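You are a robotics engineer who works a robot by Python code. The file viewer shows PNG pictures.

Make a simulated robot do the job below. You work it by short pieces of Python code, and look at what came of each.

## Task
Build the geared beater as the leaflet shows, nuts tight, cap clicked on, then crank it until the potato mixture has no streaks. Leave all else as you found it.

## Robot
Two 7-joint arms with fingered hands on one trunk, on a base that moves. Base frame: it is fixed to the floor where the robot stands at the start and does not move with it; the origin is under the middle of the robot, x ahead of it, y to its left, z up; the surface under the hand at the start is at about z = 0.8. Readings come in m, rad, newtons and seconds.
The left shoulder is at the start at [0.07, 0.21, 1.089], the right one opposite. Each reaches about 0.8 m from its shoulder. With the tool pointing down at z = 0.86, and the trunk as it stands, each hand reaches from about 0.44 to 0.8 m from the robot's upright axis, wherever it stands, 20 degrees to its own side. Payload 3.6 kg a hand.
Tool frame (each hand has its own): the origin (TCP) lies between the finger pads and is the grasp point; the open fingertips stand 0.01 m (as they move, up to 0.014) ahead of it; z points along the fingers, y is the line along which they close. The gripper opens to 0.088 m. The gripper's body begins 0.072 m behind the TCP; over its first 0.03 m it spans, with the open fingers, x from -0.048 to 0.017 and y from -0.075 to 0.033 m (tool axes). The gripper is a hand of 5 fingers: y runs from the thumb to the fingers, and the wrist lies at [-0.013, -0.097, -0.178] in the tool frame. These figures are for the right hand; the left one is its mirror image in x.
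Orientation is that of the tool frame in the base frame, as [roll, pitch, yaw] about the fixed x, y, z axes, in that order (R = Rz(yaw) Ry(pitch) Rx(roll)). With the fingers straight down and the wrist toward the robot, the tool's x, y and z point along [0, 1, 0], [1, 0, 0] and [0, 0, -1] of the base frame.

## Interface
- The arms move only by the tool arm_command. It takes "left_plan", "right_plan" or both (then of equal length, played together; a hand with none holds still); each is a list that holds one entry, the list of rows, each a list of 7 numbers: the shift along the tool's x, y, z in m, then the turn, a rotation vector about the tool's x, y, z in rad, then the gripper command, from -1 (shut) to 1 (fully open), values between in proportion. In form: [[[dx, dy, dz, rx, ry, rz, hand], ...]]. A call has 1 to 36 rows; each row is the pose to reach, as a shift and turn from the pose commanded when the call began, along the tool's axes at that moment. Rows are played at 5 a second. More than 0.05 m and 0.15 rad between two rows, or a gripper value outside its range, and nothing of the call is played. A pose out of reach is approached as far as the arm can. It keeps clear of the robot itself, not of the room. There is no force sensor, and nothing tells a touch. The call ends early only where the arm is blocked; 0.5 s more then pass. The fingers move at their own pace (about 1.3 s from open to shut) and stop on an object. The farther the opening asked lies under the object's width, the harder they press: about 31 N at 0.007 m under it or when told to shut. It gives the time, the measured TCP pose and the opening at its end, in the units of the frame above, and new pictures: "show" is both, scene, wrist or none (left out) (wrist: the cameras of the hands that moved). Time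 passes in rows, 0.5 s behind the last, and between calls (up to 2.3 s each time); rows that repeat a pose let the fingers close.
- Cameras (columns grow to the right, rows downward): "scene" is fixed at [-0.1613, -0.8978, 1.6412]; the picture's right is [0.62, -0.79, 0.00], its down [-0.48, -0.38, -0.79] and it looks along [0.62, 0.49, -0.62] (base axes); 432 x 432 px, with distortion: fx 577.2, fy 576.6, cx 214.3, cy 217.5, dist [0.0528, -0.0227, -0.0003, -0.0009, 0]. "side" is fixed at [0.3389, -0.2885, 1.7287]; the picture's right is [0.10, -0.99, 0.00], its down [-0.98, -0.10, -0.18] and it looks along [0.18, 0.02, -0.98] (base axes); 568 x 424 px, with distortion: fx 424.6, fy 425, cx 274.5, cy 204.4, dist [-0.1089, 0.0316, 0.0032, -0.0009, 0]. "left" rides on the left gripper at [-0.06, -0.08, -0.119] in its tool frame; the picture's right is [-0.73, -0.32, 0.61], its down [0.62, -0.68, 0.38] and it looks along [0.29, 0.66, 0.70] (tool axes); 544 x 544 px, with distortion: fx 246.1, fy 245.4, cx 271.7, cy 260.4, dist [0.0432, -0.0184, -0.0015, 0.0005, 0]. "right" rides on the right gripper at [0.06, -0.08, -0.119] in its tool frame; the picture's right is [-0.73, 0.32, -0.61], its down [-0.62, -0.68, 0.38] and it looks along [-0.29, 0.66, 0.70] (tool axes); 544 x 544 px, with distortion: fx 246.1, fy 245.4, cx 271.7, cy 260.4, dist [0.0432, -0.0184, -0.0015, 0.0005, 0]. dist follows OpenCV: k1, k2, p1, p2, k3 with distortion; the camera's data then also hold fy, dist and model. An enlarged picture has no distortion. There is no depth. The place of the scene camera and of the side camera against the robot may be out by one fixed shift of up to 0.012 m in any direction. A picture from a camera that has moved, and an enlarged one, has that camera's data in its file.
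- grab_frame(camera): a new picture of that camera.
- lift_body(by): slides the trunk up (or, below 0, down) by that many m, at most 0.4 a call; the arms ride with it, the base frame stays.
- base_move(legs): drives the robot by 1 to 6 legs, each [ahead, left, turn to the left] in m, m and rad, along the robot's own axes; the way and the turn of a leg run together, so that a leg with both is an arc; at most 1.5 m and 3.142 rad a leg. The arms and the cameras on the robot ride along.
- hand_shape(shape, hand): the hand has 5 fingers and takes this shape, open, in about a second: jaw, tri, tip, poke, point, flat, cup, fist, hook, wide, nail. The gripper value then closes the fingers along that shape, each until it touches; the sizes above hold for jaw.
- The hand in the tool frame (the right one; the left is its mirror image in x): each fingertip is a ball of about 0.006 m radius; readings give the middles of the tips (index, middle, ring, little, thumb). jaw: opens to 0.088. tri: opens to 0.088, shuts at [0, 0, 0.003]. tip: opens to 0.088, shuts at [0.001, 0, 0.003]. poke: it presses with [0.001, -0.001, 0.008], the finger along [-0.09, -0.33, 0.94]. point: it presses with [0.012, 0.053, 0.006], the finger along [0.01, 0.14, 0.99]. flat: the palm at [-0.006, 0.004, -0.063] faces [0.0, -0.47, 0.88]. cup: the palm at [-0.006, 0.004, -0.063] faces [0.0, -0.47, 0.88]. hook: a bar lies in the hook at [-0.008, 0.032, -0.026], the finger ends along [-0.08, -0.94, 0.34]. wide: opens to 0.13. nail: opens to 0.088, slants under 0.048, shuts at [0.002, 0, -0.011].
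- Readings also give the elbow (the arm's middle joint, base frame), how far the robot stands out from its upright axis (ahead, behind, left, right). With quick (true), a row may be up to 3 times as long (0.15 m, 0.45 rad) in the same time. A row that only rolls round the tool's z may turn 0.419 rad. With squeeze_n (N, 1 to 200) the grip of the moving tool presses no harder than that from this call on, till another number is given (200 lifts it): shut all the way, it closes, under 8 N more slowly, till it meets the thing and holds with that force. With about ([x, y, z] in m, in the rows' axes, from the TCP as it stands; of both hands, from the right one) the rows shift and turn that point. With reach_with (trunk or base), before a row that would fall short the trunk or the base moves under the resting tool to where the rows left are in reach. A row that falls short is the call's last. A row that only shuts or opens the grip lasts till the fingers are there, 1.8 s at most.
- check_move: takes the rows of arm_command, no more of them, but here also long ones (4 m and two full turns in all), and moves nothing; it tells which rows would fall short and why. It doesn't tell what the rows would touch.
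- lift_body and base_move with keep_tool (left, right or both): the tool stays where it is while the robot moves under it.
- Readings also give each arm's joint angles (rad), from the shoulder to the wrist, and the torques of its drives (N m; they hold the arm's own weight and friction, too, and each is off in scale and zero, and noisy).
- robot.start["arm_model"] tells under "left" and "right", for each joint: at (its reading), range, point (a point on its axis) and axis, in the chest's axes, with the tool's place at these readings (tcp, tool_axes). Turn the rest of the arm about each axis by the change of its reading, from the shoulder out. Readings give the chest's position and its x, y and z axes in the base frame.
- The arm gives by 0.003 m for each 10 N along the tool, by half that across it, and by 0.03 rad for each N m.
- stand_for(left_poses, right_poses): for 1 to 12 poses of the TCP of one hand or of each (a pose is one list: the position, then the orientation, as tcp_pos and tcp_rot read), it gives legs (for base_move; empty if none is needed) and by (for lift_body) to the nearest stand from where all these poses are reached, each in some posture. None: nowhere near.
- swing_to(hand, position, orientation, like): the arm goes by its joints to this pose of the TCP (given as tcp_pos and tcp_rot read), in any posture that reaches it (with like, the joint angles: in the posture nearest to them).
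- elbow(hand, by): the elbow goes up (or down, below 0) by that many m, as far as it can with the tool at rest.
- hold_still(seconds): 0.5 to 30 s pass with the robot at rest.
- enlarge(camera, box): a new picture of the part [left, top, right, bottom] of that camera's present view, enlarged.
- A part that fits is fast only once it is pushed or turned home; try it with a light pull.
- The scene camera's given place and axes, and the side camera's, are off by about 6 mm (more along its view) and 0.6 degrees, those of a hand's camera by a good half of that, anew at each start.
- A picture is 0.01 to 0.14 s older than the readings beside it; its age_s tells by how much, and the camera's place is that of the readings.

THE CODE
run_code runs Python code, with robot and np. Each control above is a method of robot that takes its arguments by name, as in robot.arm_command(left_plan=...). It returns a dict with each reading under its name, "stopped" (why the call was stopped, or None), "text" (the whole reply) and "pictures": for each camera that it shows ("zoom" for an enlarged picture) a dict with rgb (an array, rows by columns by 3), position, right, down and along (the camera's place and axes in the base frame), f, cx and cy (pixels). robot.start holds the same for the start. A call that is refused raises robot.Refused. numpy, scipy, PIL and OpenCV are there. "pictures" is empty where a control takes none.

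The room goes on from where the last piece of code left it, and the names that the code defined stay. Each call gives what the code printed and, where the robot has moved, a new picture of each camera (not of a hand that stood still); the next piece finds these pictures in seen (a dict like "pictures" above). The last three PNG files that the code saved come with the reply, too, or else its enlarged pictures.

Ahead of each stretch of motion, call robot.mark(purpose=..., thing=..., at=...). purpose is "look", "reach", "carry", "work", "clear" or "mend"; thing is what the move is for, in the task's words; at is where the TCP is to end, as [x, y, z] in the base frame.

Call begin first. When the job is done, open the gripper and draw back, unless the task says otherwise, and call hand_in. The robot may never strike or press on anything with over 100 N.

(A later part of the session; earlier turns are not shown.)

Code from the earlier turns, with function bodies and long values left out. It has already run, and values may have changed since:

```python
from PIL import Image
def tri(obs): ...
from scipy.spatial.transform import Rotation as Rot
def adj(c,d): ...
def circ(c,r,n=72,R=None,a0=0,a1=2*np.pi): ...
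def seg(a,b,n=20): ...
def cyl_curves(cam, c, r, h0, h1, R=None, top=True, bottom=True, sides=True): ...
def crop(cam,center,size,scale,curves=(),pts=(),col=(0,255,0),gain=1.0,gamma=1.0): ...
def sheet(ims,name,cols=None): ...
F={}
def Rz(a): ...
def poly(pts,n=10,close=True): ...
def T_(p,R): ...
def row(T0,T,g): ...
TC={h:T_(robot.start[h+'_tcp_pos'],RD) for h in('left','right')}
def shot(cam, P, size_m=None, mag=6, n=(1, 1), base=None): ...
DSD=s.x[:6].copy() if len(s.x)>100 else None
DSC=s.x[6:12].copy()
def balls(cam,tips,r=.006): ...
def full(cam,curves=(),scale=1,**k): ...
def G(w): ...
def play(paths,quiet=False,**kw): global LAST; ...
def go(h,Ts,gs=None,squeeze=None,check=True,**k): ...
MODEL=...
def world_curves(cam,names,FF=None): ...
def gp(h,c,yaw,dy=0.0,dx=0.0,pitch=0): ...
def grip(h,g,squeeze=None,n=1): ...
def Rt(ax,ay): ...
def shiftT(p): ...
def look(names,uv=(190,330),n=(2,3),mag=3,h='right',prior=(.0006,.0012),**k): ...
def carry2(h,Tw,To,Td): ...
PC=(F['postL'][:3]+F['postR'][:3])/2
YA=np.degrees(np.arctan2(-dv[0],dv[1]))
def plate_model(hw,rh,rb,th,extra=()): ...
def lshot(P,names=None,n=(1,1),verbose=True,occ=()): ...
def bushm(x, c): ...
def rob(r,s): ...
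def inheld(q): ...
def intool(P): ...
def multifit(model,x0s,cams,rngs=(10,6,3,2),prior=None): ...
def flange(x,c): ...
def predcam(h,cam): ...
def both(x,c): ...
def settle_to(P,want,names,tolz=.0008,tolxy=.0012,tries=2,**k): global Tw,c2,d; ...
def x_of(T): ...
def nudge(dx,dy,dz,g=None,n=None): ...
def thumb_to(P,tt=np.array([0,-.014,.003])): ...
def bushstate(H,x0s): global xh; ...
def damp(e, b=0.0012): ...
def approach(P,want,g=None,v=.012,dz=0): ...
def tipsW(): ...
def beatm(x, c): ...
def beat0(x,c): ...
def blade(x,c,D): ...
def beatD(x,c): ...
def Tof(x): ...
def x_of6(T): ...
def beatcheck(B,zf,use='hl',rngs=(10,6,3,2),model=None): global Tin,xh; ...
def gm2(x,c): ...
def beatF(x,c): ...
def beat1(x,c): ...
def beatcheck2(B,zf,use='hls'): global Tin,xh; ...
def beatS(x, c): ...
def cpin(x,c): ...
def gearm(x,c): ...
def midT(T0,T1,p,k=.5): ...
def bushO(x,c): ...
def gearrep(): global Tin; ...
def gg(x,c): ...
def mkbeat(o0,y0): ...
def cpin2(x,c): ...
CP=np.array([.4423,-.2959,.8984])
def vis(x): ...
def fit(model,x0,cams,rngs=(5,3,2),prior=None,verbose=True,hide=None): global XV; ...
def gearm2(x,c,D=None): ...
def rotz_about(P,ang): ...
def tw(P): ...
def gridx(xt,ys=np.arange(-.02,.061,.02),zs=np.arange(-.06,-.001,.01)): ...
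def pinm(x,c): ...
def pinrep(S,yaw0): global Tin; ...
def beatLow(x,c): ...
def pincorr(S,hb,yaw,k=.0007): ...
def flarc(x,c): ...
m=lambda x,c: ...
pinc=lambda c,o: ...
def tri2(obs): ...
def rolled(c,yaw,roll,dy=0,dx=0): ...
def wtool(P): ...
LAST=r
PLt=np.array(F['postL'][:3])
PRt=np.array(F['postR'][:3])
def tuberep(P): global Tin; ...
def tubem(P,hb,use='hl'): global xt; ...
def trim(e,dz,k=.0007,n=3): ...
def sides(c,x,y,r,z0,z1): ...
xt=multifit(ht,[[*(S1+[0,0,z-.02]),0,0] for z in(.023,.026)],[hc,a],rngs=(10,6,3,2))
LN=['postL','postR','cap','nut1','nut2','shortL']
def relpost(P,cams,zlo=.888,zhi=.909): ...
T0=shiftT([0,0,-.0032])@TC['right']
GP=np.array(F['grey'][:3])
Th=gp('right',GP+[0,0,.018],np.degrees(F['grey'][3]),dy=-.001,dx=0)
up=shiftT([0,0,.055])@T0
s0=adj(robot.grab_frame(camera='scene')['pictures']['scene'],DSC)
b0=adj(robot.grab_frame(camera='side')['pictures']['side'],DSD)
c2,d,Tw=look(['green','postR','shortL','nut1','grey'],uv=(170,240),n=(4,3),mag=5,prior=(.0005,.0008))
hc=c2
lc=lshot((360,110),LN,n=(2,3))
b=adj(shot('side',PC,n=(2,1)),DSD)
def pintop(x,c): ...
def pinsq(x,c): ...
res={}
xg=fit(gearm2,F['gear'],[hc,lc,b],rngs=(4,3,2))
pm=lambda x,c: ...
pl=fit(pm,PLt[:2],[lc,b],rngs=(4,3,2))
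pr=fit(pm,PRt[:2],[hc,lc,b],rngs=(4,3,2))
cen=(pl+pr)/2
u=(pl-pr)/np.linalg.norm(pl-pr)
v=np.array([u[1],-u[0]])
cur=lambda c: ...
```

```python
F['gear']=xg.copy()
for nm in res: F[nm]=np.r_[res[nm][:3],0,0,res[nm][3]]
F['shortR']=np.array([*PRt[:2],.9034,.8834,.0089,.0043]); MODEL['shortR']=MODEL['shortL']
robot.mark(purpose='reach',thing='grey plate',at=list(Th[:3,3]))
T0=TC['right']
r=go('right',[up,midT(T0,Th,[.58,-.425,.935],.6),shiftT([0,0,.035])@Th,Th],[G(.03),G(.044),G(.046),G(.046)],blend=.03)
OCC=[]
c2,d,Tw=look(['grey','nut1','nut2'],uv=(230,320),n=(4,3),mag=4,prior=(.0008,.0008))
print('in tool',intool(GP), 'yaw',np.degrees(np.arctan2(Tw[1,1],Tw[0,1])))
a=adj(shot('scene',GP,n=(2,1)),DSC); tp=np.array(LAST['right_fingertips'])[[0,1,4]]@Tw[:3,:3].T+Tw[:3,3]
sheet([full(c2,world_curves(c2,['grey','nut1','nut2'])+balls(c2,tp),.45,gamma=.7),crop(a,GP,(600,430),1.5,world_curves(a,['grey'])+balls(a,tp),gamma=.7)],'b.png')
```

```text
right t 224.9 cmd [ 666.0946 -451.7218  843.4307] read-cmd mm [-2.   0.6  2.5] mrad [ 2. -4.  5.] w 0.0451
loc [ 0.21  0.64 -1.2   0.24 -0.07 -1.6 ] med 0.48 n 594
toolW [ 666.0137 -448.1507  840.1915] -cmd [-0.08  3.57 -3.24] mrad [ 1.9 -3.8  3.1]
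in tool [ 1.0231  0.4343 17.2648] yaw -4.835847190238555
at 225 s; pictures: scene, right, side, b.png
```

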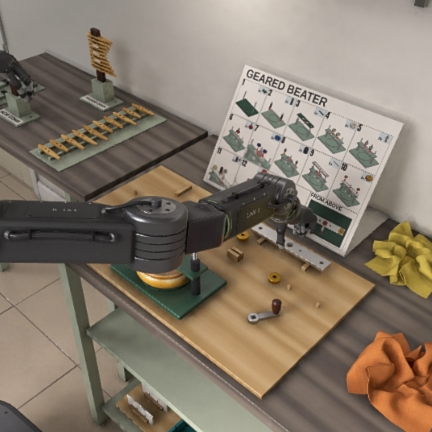

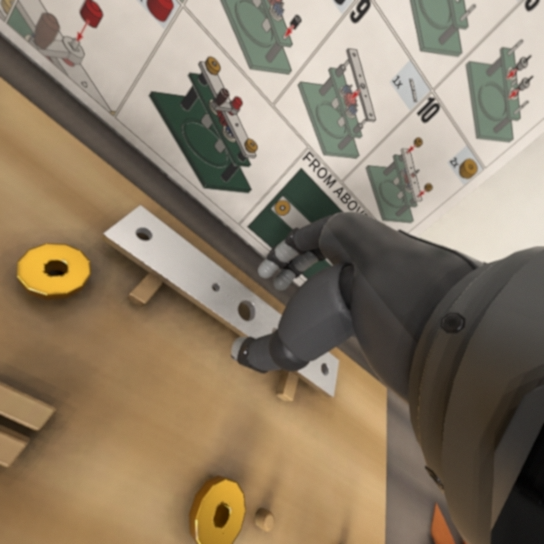

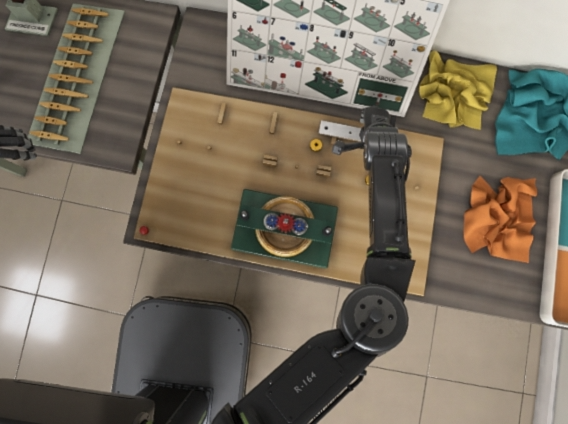

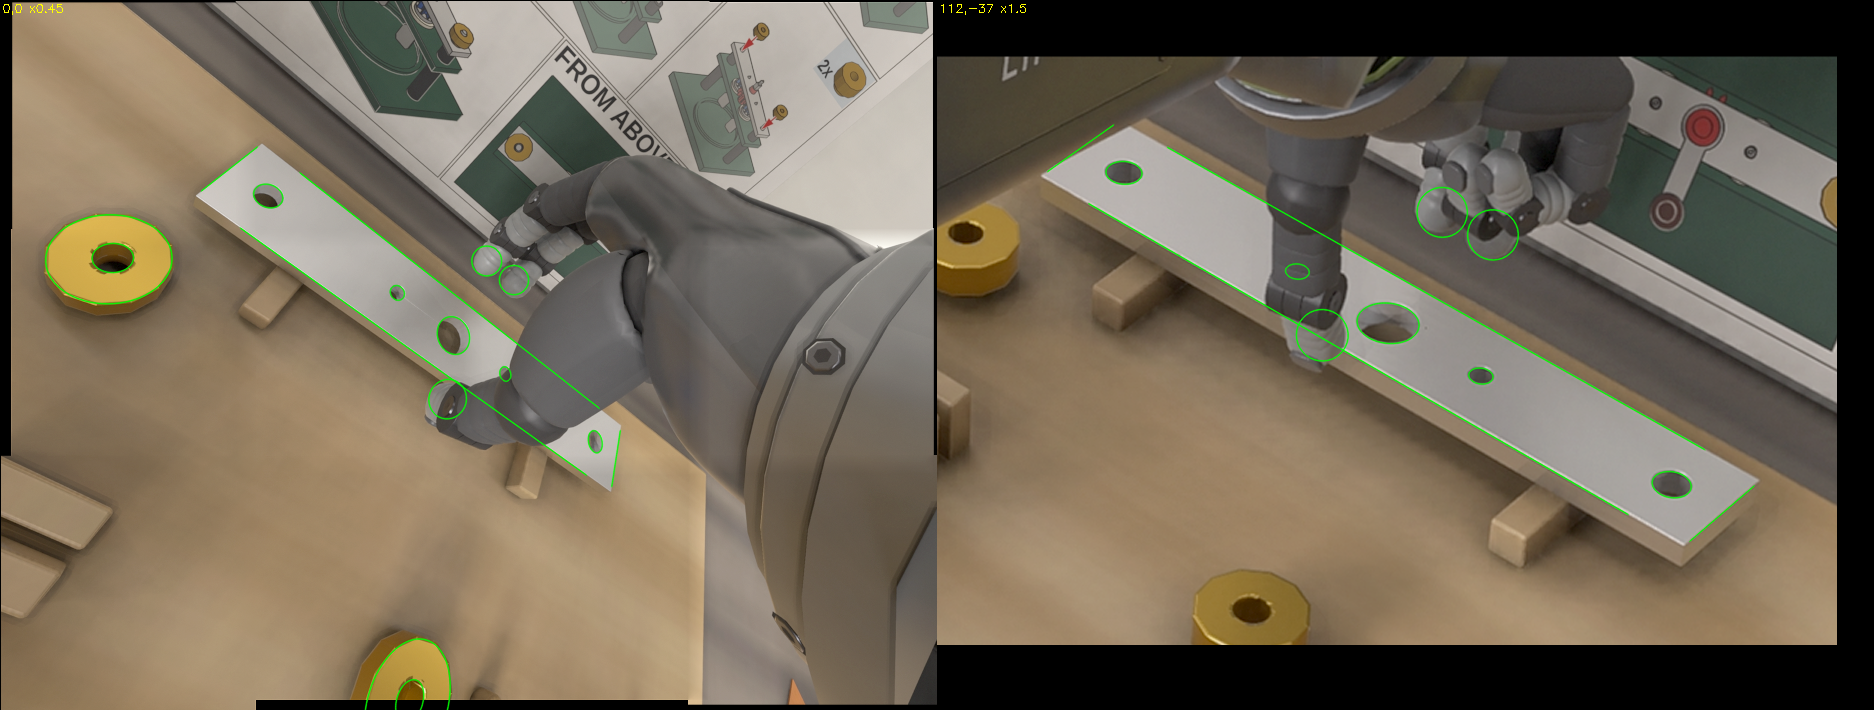

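```python
r=approach(GP,np.array([0,-.0008,-.0004]),g=G(.042),v=.008)
c2,d,Tw=look(['grey','nut1','nut2'],uv=(230,320),n=(4,3),mag=4,prior=(.0008,.0008))
print('in tool',intool(GP), 'yaw',np.degrees(np.arctan2(Tw[1,1],Tw[0,1])),LAST['right_fingertips'])
a=adj(shot('scene',GP,n=(2,1)),DSC); tp=np.array(LAST['right_fingertips'])[[0,1,4]]@Tw[:3,:3].T+Tw[:3,3]
sheet([crop(c2,GP,500,1.2,world_curves(c2,['grey'])+balls(c2,tp),gamma=.7),crop(a,GP,300,2,world_curves(a,['grey'])+balls(a,tp),gamma=.7)],'b.png')
```

```text
right t 226.9 cmd [ 666.7172 -451.2945  825.7728] read-cmd mm [-0.1  2.6  0.9] mrad [-0. -4.  5.] w 0.0413
loc [ 0.93  1.06 -0.18  0.81 -0.47 -1.58] med 0.48 n 527
toolW [ 669.2885 -445.2642  822.0011] -cmd [ 2.57  6.03 -3.77] mrad [ 0.5 -4.   3.1]
in tool [-2.0895 -2.5191 -0.9415] yaw -4.834756653835075 [[0.0067, 0.0267, 0.0033], [-0.0061, 0.0268, 0.0031], [-0.0206, -0.0061, -0.047], [-0.0306, -0.0065, -0.052], [0.0001, -0.0272, 0.0024]]
at 227 s; pictures: scene, right, side, b.png
```

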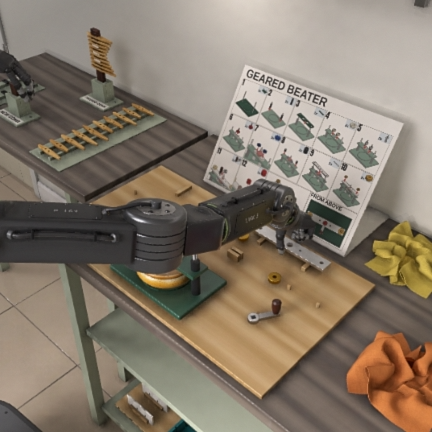

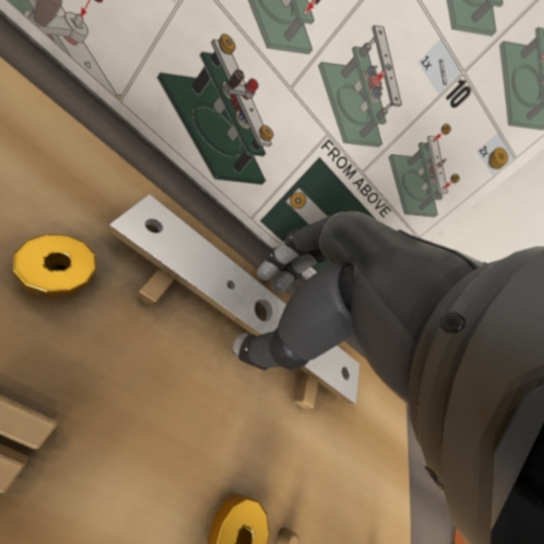

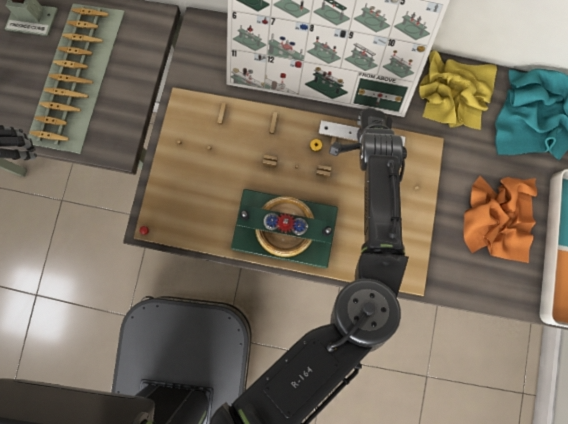

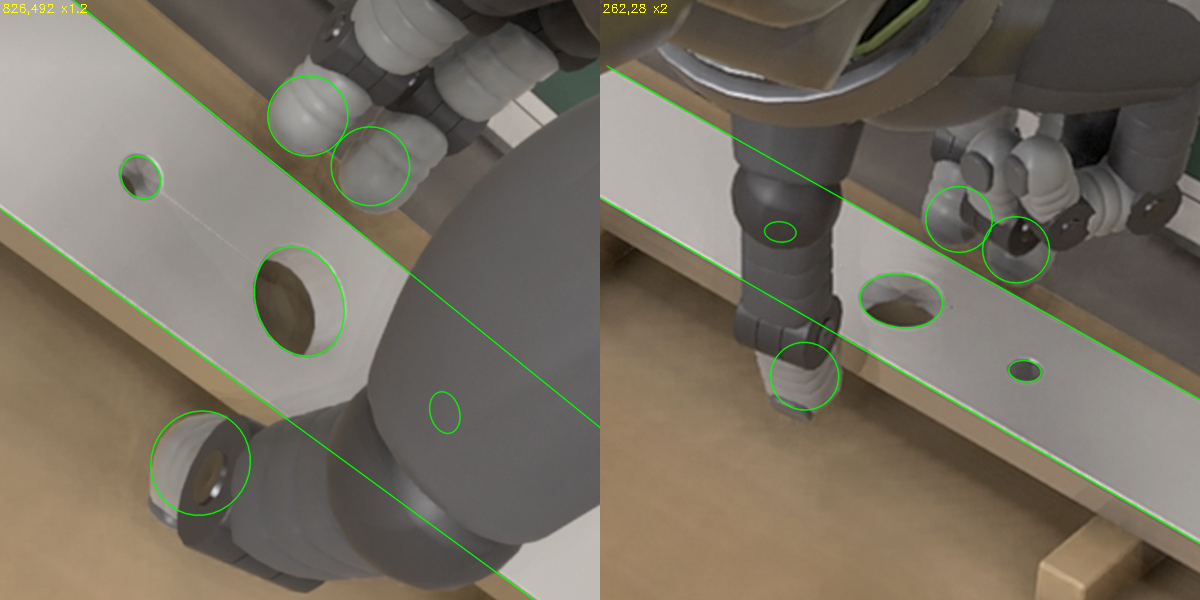

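```python
T1=shiftT([-.0006,-.0006,.0002])@TC['right']
r=play({'right':[(T1,G(.038)),(T1,G(.038))]})
c2,d,Tw=look(['grey','nut1','nut2'],uv=(230,320),n=(4,3),mag=4,prior=(.0008,.0008))
e=intool(GP); print('in tool',e)
if abs(e[0])<1.3 and abs(e[1]+.8)<1.8 and -1.8<e[2]<.8:
    r=grip('right',-1.,14); print(LAST['right_fingertips'])
    robot.mark(purpose='carry',thing='grey plate',at=[.44,-.301,.912])
    r=nudge(0,0,.015,n=5); print(LAST['right_fingertips'])
    c2,d,Tw=look(['nut1','nut2'],uv=(230,320),n=(4,3),mag=4,prior=(.0006,.0006)); hc=c2; hc['hand']=True
    a=adj(shot('scene',GP+[0,0,.015],n=(2,1)),DSC)
    gym=plate_model(.0151,.00444,.00284,.007,extra=(.00736,))
    xp=multifit(gym,[[*(GP+[0,0,z]),t_,0,-.0875] for z in(.015,) for t_ in(-.03,0,.03)],[hc,a],rngs=(14,8,4,2))
    print('in tool',intool(xp))
    sheet([full(c2,gym(xp,c2),.45,gamma=.7),crop(a,xp[:3],(600,430),1.5,gym(xp,a),gamma=.7)],'b.png')
else: Image.fromarray(np.zeros((8,8,3),np.uint8)).save('a.png')
```

```text
right t 227.8 cmd [ 666.1172 -451.8945  825.9728] read-cmd mm [-0.7  2.4  0.7] mrad [ 2. -4.  5.] w 0.0375
loc [ 1.3   0.87 -0.19 -0.24 -0.25 -1.65] med 0.5 n 531
toolW [ 668.4207 -446.3962  822.0455] -cmd [ 2.3   5.5  -3.93] mrad [ 1.4 -4.   3. ]
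in tool [-0.8877 -1.75   -0.8936]
right t 229.2 cmd [ 666.1172 -451.8945  825.9728] read-cmd mm [-0.7  2.4  0.4] mrad [ 2. -4.  5.] w 0.026
[[0.0066, 0.0177, 0.0034], [-0.0073, 0.0175, 0.0035], [-0.0204, -0.0052, -0.0509], [-0.0299, -0.0069, -0.0551], [-0.0003, -0.0193, 0.0015]]
right t 230.5 cmd [ 666.1172 -451.8945  840.9728] read-cmd mm [-0.6  3.5  1.4] mrad [-0. -4.  5.] w 0.0244
[[0.0066, 0.0177, 0.0034], [-0.0072, 0.0173, 0.0032], [-0.022, -0.0035, -0.054], [-0.0312, -0.006, -0.0588], [-0.0003, -0.0193, 0.0015]]
loc [ 1.09 -0.57 -0.39 -0.   -0.16  0.04] med 0.74 n 186
toolW [ 668.4112 -446.5706  837.5248] -cmd [ 2.29  5.32 -3.45] mrad [-0.3 -3.7  4.7]
best 0.5 [ 666.47 -447.22  838.5   -10.51    6.3   -85.91]
in tool [-0.8057 -1.8802 -0.9807]
at 230 s; pictures: scene, right, side, b.png
```

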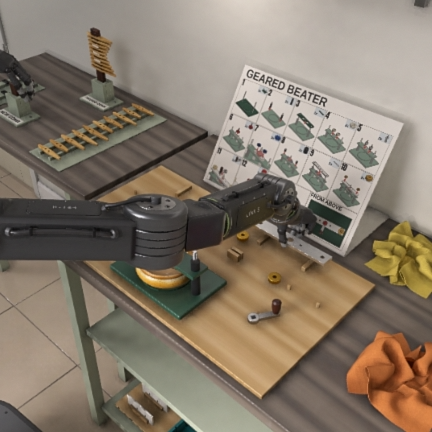

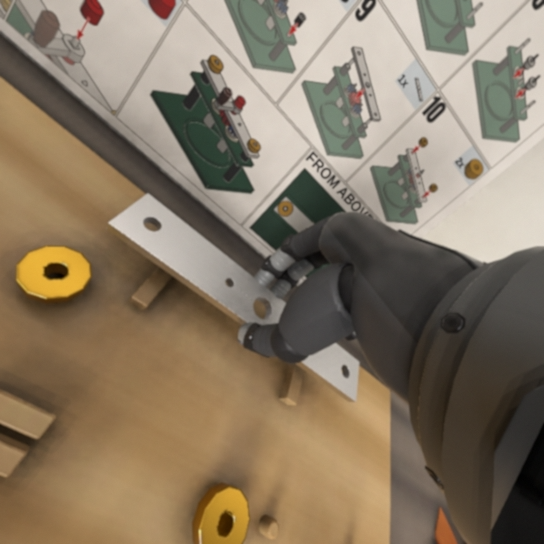

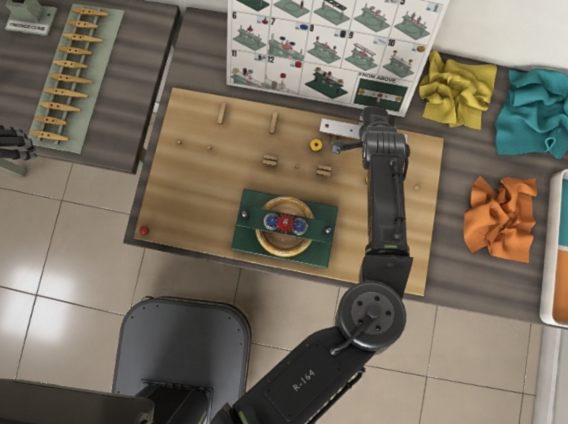

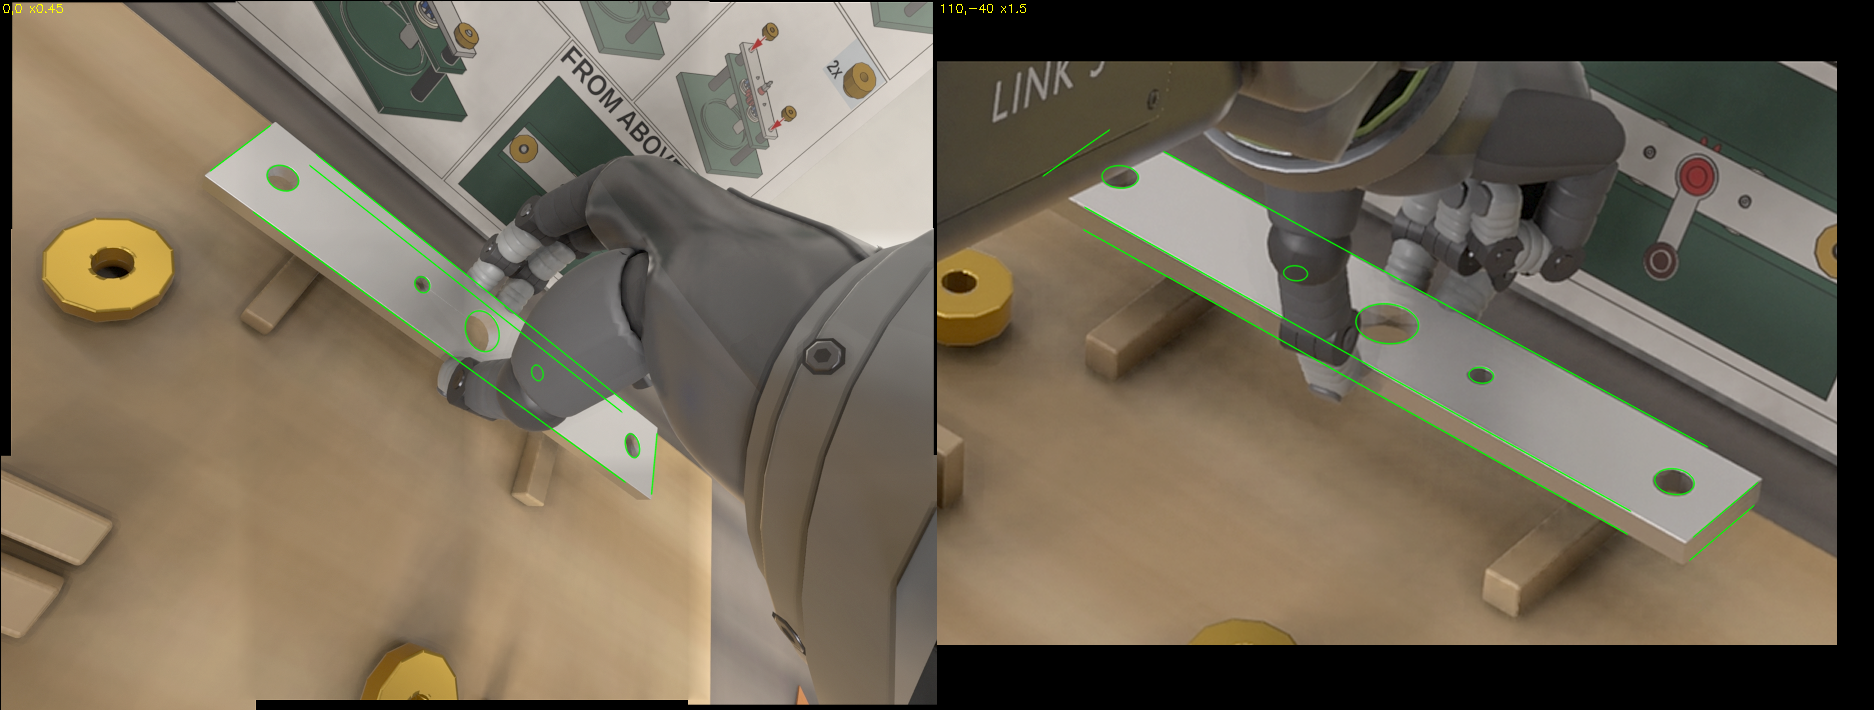

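```python
To=Tof(xp); Tin=np.linalg.inv(Tw)@To
PCn=np.r_[cen,0]; AYn=np.arctan2(-u[0],u[1]); print(PCn,AYn)
Td=Tof(np.r_[cen,.9268+.007+.0055,0,0,AYn])
Tt=carry2('right',Tw,To,Td); Tt[:3,3]+=[0,.001,-.0005]
print(Tt[:3,3])
T0=TC['right']
r=go('right',[midT(T0,Tt,[.645,-.44,.90],.15),midT(T0,Tt,[.51,-.345,.972],.7),shiftT([0,0,.028])@Tt,Tt],v=.034,blend=.025)
LN=['postL','cap','nut1','nut2','shortL','green']
def pcheck(z,use_scene=True,rngs=(10,6,3,2)):
    global a,b,lc,xp,Tw,hc,c2,d,Tin
    global OCC
    OCC=[]
    c2,d,Tw=look(['green','shortL','shortR','crank'],uv=(215,300),n=(4,4),mag=5,prior=(.0005,.0008)); hc=c2; hc['hand']=True
    b=adj(shot('side',PC*[1,1,0]+[0,0,z],n=(2,1)),DSD); a=adj(shot('scene',PC*[1,1,0]+[0,0,z],n=(2,2)),DSC); lc=lshot((360,110),LN,n=(2,3),verbose=False)
    xp=fit(gym,x_of6(Tw@Tin),[b,lc,hc]+([a] if use_scene else []),rngs=rngs)
    R=Rt(*xp[3:5])@Rz(xp[5]); Tin=np.linalg.inv(Tw)@Tof(xp)
    print('holes(bottom) - post tops',(xp[:3]+R@[0,.082,-.007]-np.r_[pl,.9268])*1000,(xp[:3]+R@[0,-.082,-.007]-np.r_[pr,.9268])*1000,'in tool',intool(xp),'w',LAST['right_width'])
    ims=[crop(b,np.r_[p_,z],70,6,gym(xp,b)+[circ(np.r_[p_,.9268],.003)],gamma=.6) for p_ in(pl,pr)]+[crop(lc,np.r_[pl,z],140,3,gym(xp,lc)+world_curves(lc,['postL']),gamma=.7),crop(a,np.r_[pr,z],140,3,gym(xp,a)+world_curves(a,['postR']),gamma=.7)]
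    sheet(ims,'a.png')
    sheet([crop(hc,np.r_[cen,z],(1400,1200),.5,gym(xp,hc),gamma=.7),crop(lc,np.r_[cen,z-.01],(400,600),1,gym(xp,lc),gamma=.7)],'b.png')
pcheck(.939)
```

```text
[ 0.4422 -0.2969  0.    ] -0.08702853959600217
[ 0.4419 -0.3005  0.9413]
right t 234.1 cmd [ 441.9051 -300.5317  941.2935] read-cmd mm [-0.1  2.1  0.1] mrad [ 0.  2. -0.] w 0.0243
loc [ 1.15  0.66 -1.13 -1.44  0.33 -2.11] med 0.34 n 518
toolW [ 444.5697 -295.6931  935.8387] -cmd [ 2.66  4.84 -5.45] mrad [-1.3  2.1 -2.3]
fit [ 442.72 -296.5   936.75    3.35   18.36  -93.17] med|r| 0.52 n 1614
holes(bottom) - post tops [0.8177 0.0196 3.0892] [-0.1308  0.7591  2.8219] in tool [-0.9599 -1.7657 -0.9308] w 0.0243
at 234 s; pictures: scene, right, side, a.png, b.png
```

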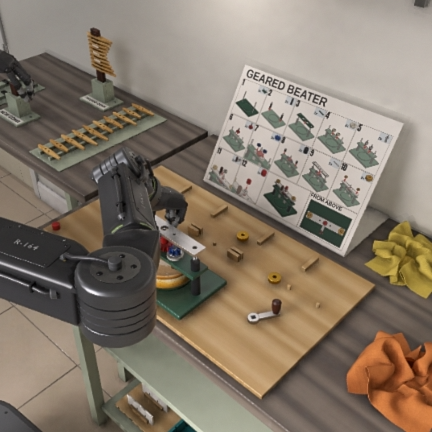

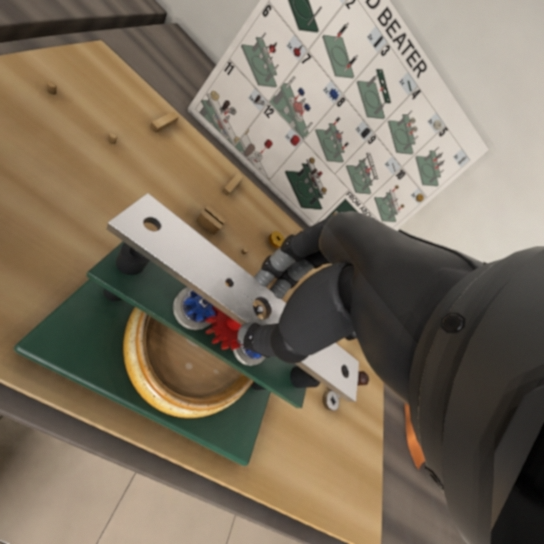

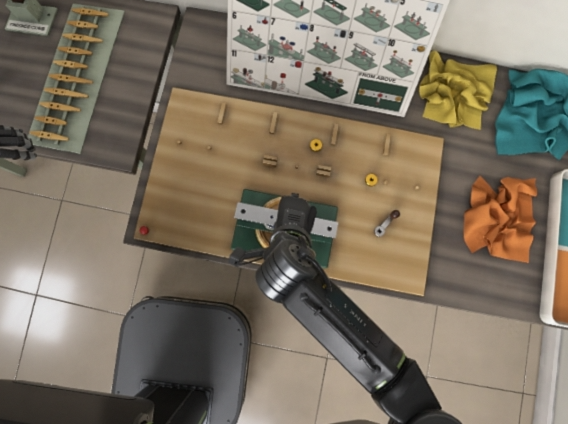

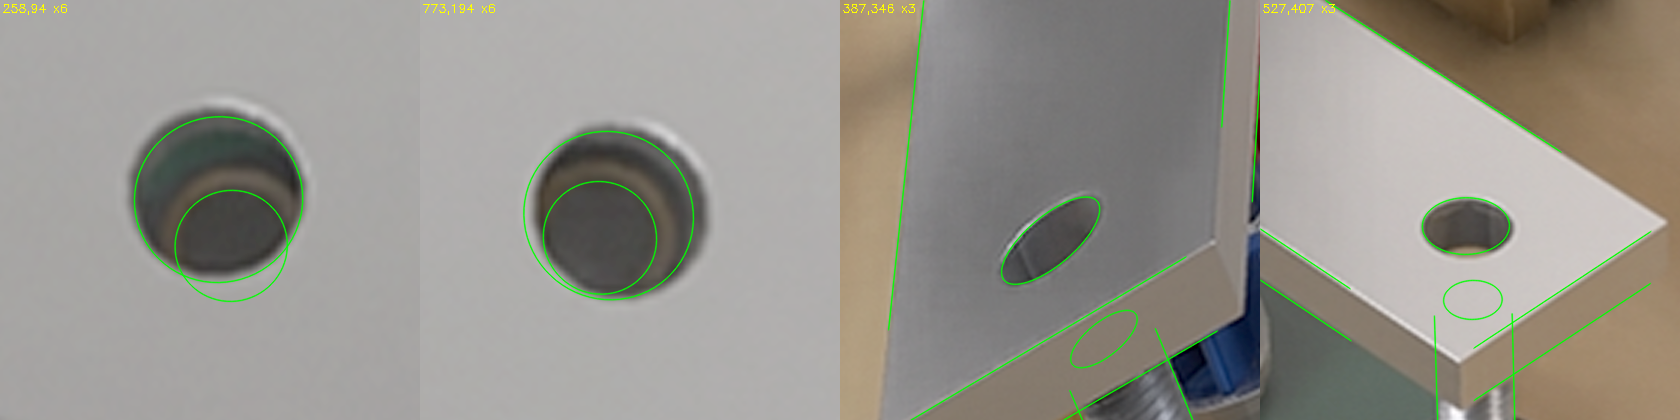

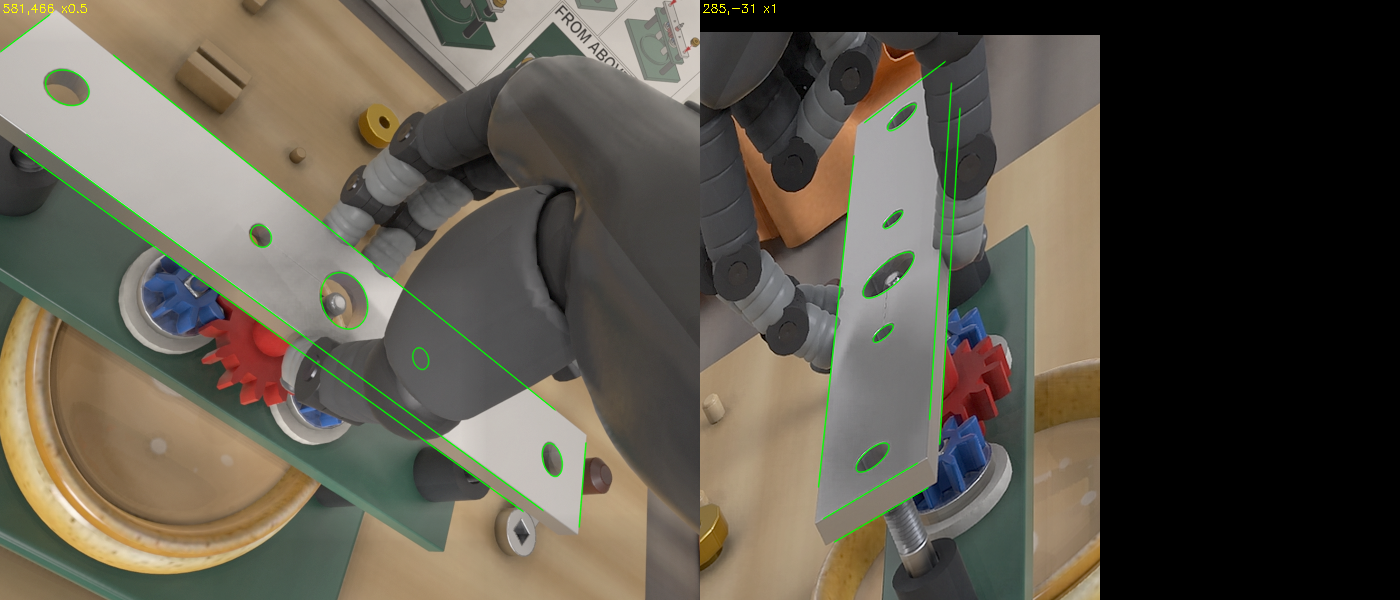

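```python
def plate_model2(hw,rh,rb,th,rc,L=.08233,E=.0963):
    def m_(x,c):
        R=Rt(x[3],x[4])@Rz(x[5]);o=x[:3]
        cs=np.array([[hw,E,0],[-hw,E,0],[-hw,-E,0],[hw,-E,0]])
        out=poly(o+cs@R.T,24)+[circ(o+R@[0,s_*L,0],rh,R=R) for s_ in(1,-1)]+[circ(o+R@[0,s_*.0276,0],rb,R=R) for s_ in(1,-1)]+[circ(o,rc,R=R)]
        dl=Rz(np.radians(YA)).T@(c['position']-PC)
        for i,nn in enumerate(([0,1],[-1,0],[0,-1],[1,0])):
            if (dl-cs[i])[:2]@nn>0.02:
                a_,b_=cs[i]-[0,0,th],cs[(i+1)%4]-[0,0,th]; out.append(seg(o+R@(a_+.08*(b_-a_)),o+R@(b_-.08*(b_-a_)),24))
        return out
    return m_
gym=plate_model2(.0151,.00455,.00284,.007,.00736)
def sideerr():
    R=Rt(*xp[3:5])@Rz(xp[5]); E=[]
    for s_,p_ in((1,pl),(-1,pr)):
        h=xp[:3]+R@[0,s_*.08233,0]
        x=fit(lambda x,c:[circ([x[0],x[1],h[2]],x[2])],[h[0],h[1],.0046],[b],rngs=(3,2),verbose=False)
        E.append(x[:2]-.007*R[:2,2]-p_); print('hole r',x[2]*1000,'err',E[-1]*1000,'bottom z-top',(h[2]-.007-.9268)*1000)
    return np.array(E)
E=sideerr()
em=E.mean(0); dyaw=((E[0]-E[1])@v)/.1646; print(em*1000,dyaw*1000)
off=Tw[:3,3]-TC['right'][:3,3]; Pc=xp[:3]-off
Rfix=Rot.from_rotvec([-xp[3],-xp[4]*.8,dyaw]).as_matrix()
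Tt=shiftT([-em[0]*.5,-em[1]*.5,-.0013])@shiftT(Pc)@T_(np.zeros(3),Rfix)@shiftT(-Pc)@TC['right']
r=go('right',Tt,v=.001,w=.01)
pcheck(.935,rngs=(5,3,2)); E=sideerr()
```

```text
hole r 4.496025423091766 err [1.157  0.1913] bottom z-top 3.088517713481953
hole r 4.500097721197796 err [0.1056 0.1705] bottom z-top 2.8201547947089844
[0.6313 0.1809] 6.352546192091141
right t 234.5 cmd [ 441.5976 -300.6134  940.018 ] read-cmd mm [0.1 2.4 1.4] mrad [5. 8. 2.] w 0.0243
loc [ 1.    0.6  -0.66 -1.3   0.14 -2.4 ] med 0.36 n 495
toolW [ 444.3255 -295.5626  936.3139] -cmd [ 2.73  5.05 -3.7 ] mrad [ 3.5  8.5 -0. ]
fit [ 442.72 -296.45  936.77    2.35    8.28  -85.08] med|r| 0.43 n 1639
holes(bottom) - post tops [0.2267 0.1237 3.1083] [0.5998 0.7451 2.839 ] in tool [-1.006  -1.5226 -0.4889] w 0.0243
hole r 4.497992229406385 err [0.7927 0.4491] bottom z-top 3.1086268708806486
hole r 4.513507766803067 err [0.853  0.3461] bottom z-top 2.838171218241703
at 235 s; pictures: scene, side, a.png, b.png
```

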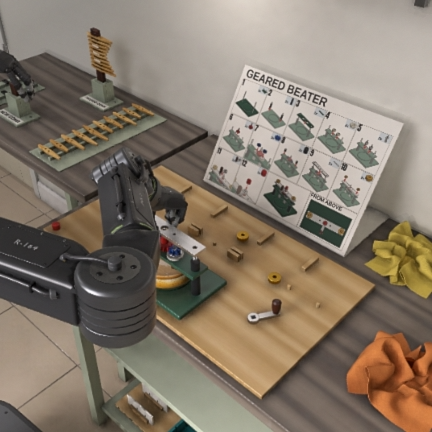

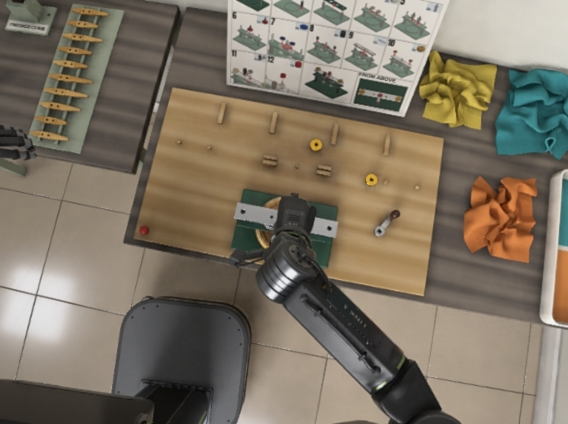

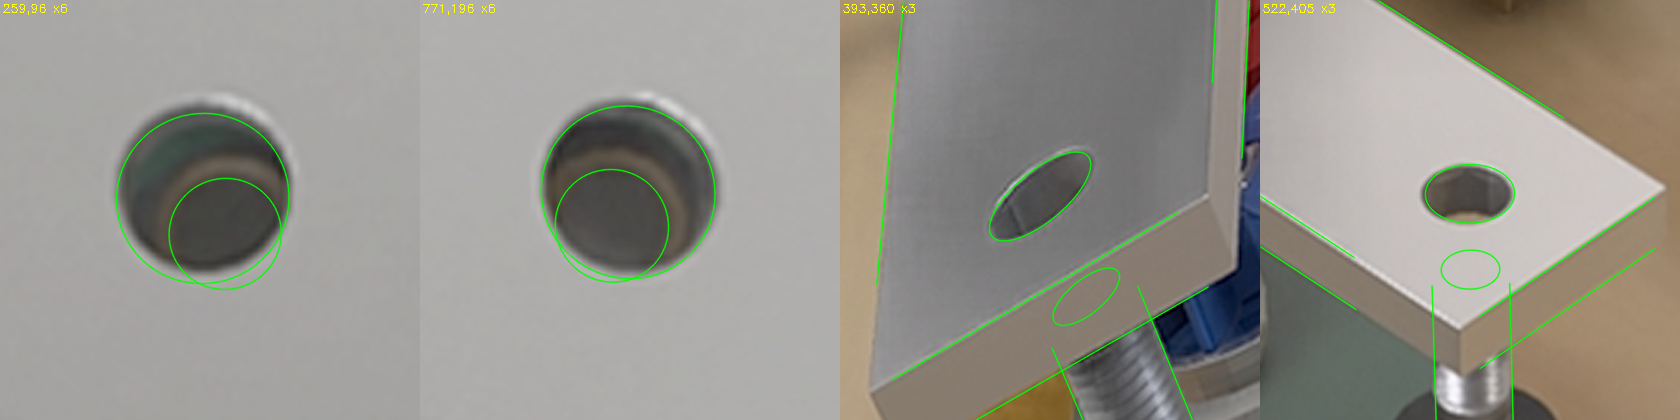

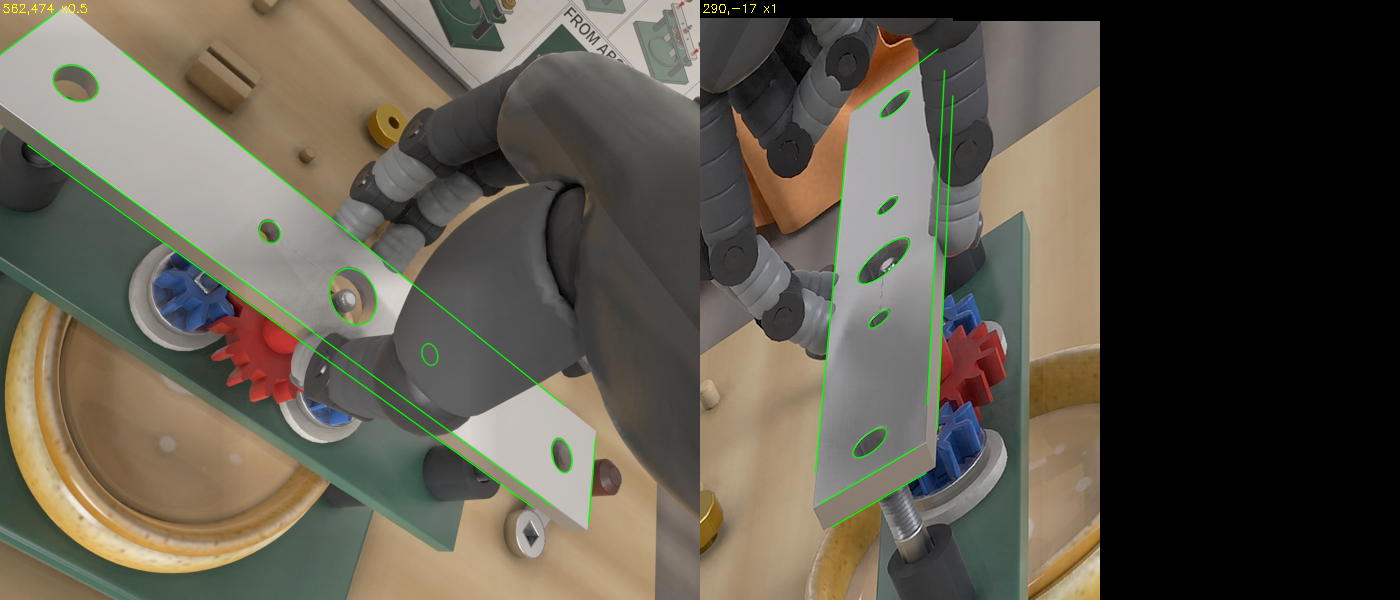

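```python
T0=TC['right'].copy()
r=play({'right':[(shiftT(v_)@T0,-1.) for v_ in([-.0006,-.0003,-.0005],[-.0007,-.0003,-.0012],[-.0007,-.0003,-.0016])]})
pcheck(.935,rngs=(5,3,2)); E=sideerr()
```

```text
right t 235.7 cmd [ 440.8976 -300.9134  938.418 ] read-cmd mm [-0.5  1.9  0.9] mrad [4. 6. 1.] w 0.0243
loc [ 0.65  0.52 -0.93 -2.67 -0.06 -0.96] med 0.37 n 487
toolW [ 442.7997 -296.5006  934.0488] -cmd [ 1.9   4.41 -4.37] mrad [0.9 6.3 0.4]
fit [ 440.9  -297.52  934.95    1.25   12.45  -82.43] med|r| 0.39 n 1551
holes(bottom) - post tops [-1.8433 -0.9371  1.1706] [-1.0357 -0.3525  1.1351] in tool [-1.1595 -1.8017 -0.9394] w 0.0243
hole r 4.512913929374081 err [-1.2907 -0.6362] bottom z-top 1.1701061247422206
hole r 4.514634658167475 err [-0.7649 -0.7626] bottom z-top 1.1344524775729337
at 236 s; pictures: scene, side, a.png, b.png
```

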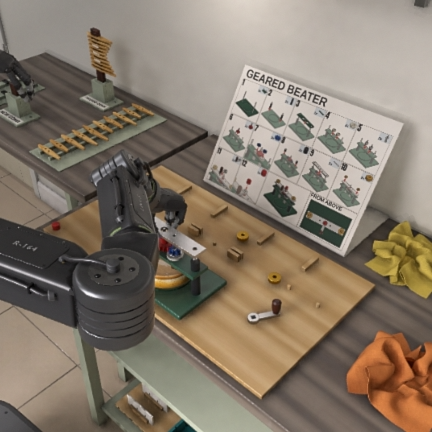

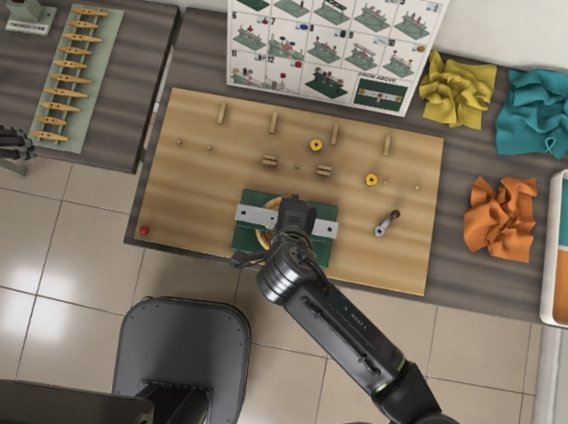

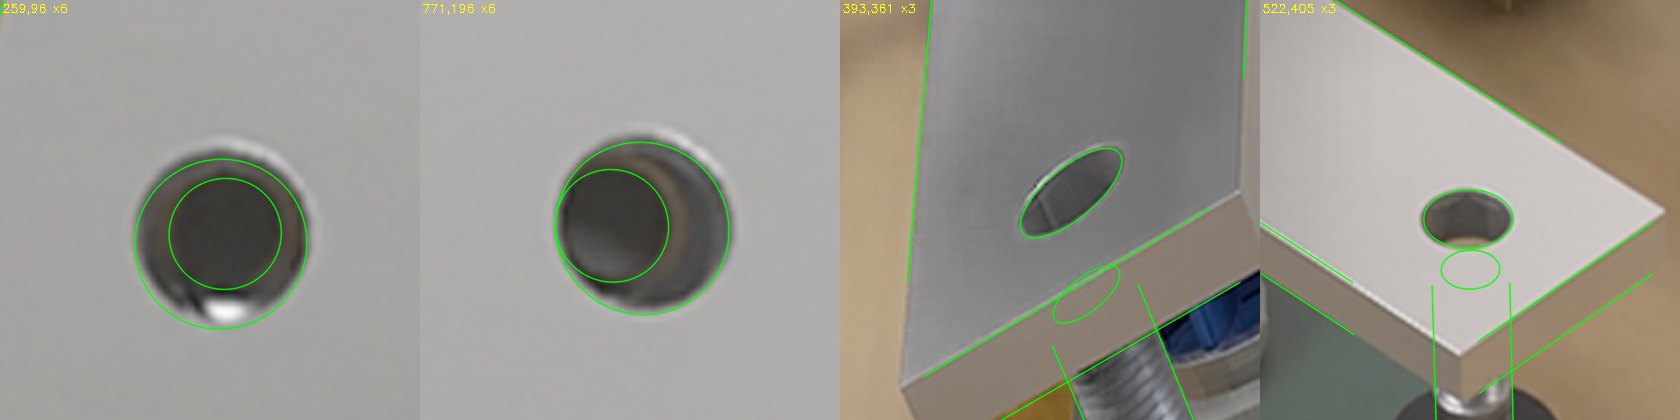

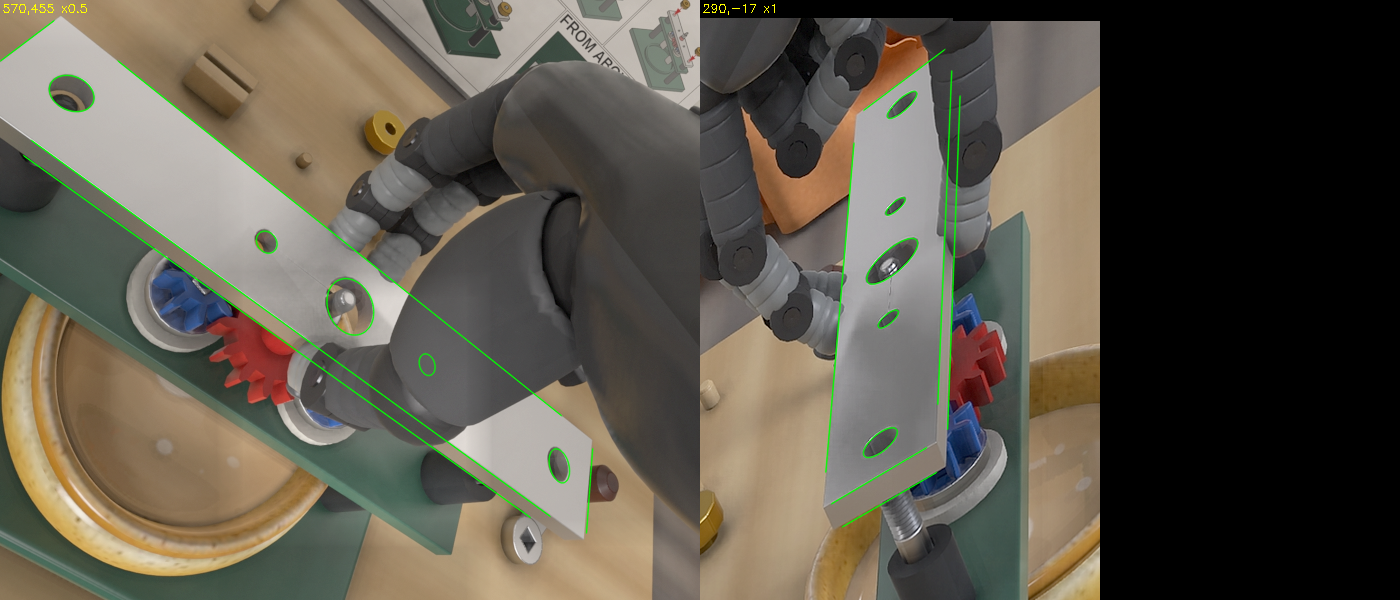

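```python
off=Tw[:3,3]-TC['right'][:3,3]; Pc=xp[:3]-off
T0=rotz_about(Pc,-.002)@TC['right']
r=play({'right':[(shiftT(v_)@T0,-1.) for v_ in([.0005,.00035,0],[.0006,.0004,-.0002])]})
pcheck(.935,rngs=(5,3,2)); E=sideerr()
```

```text
right t 236.3 cmd [ 441.4996 -300.5172  938.218 ] read-cmd mm [-0.9  2.   1.1] mrad [4. 6. 3.] w 0.0247
loc [ 0.69  0.47 -1.03 -2.55  0.1  -0.86] med 0.36 n 487
toolW [ 443.0202 -296.0248  933.925 ] -cmd [ 1.52  4.49 -4.29] mrad [1.1 6.5 2.5]
fit [ 441.16 -297.36  934.79    4.38   15.36  -68.96] med|r| 0.46 n 1539
holes(bottom) - post tops [-2.7036 -0.6798  1.2641] [ 0.3029 -0.261   0.7211] in tool [-1.4786 -1.7371 -0.9046] w 0.0247
hole r 4.53586215927617 err [-2.3465 -0.4171] bottom z-top 1.2642744491727642
hole r 4.524121523062701 err [ 0.5311 -0.7284] bottom z-top 0.7191549866260027
at 236 s; pictures: scene, side, a.png, b.png
```

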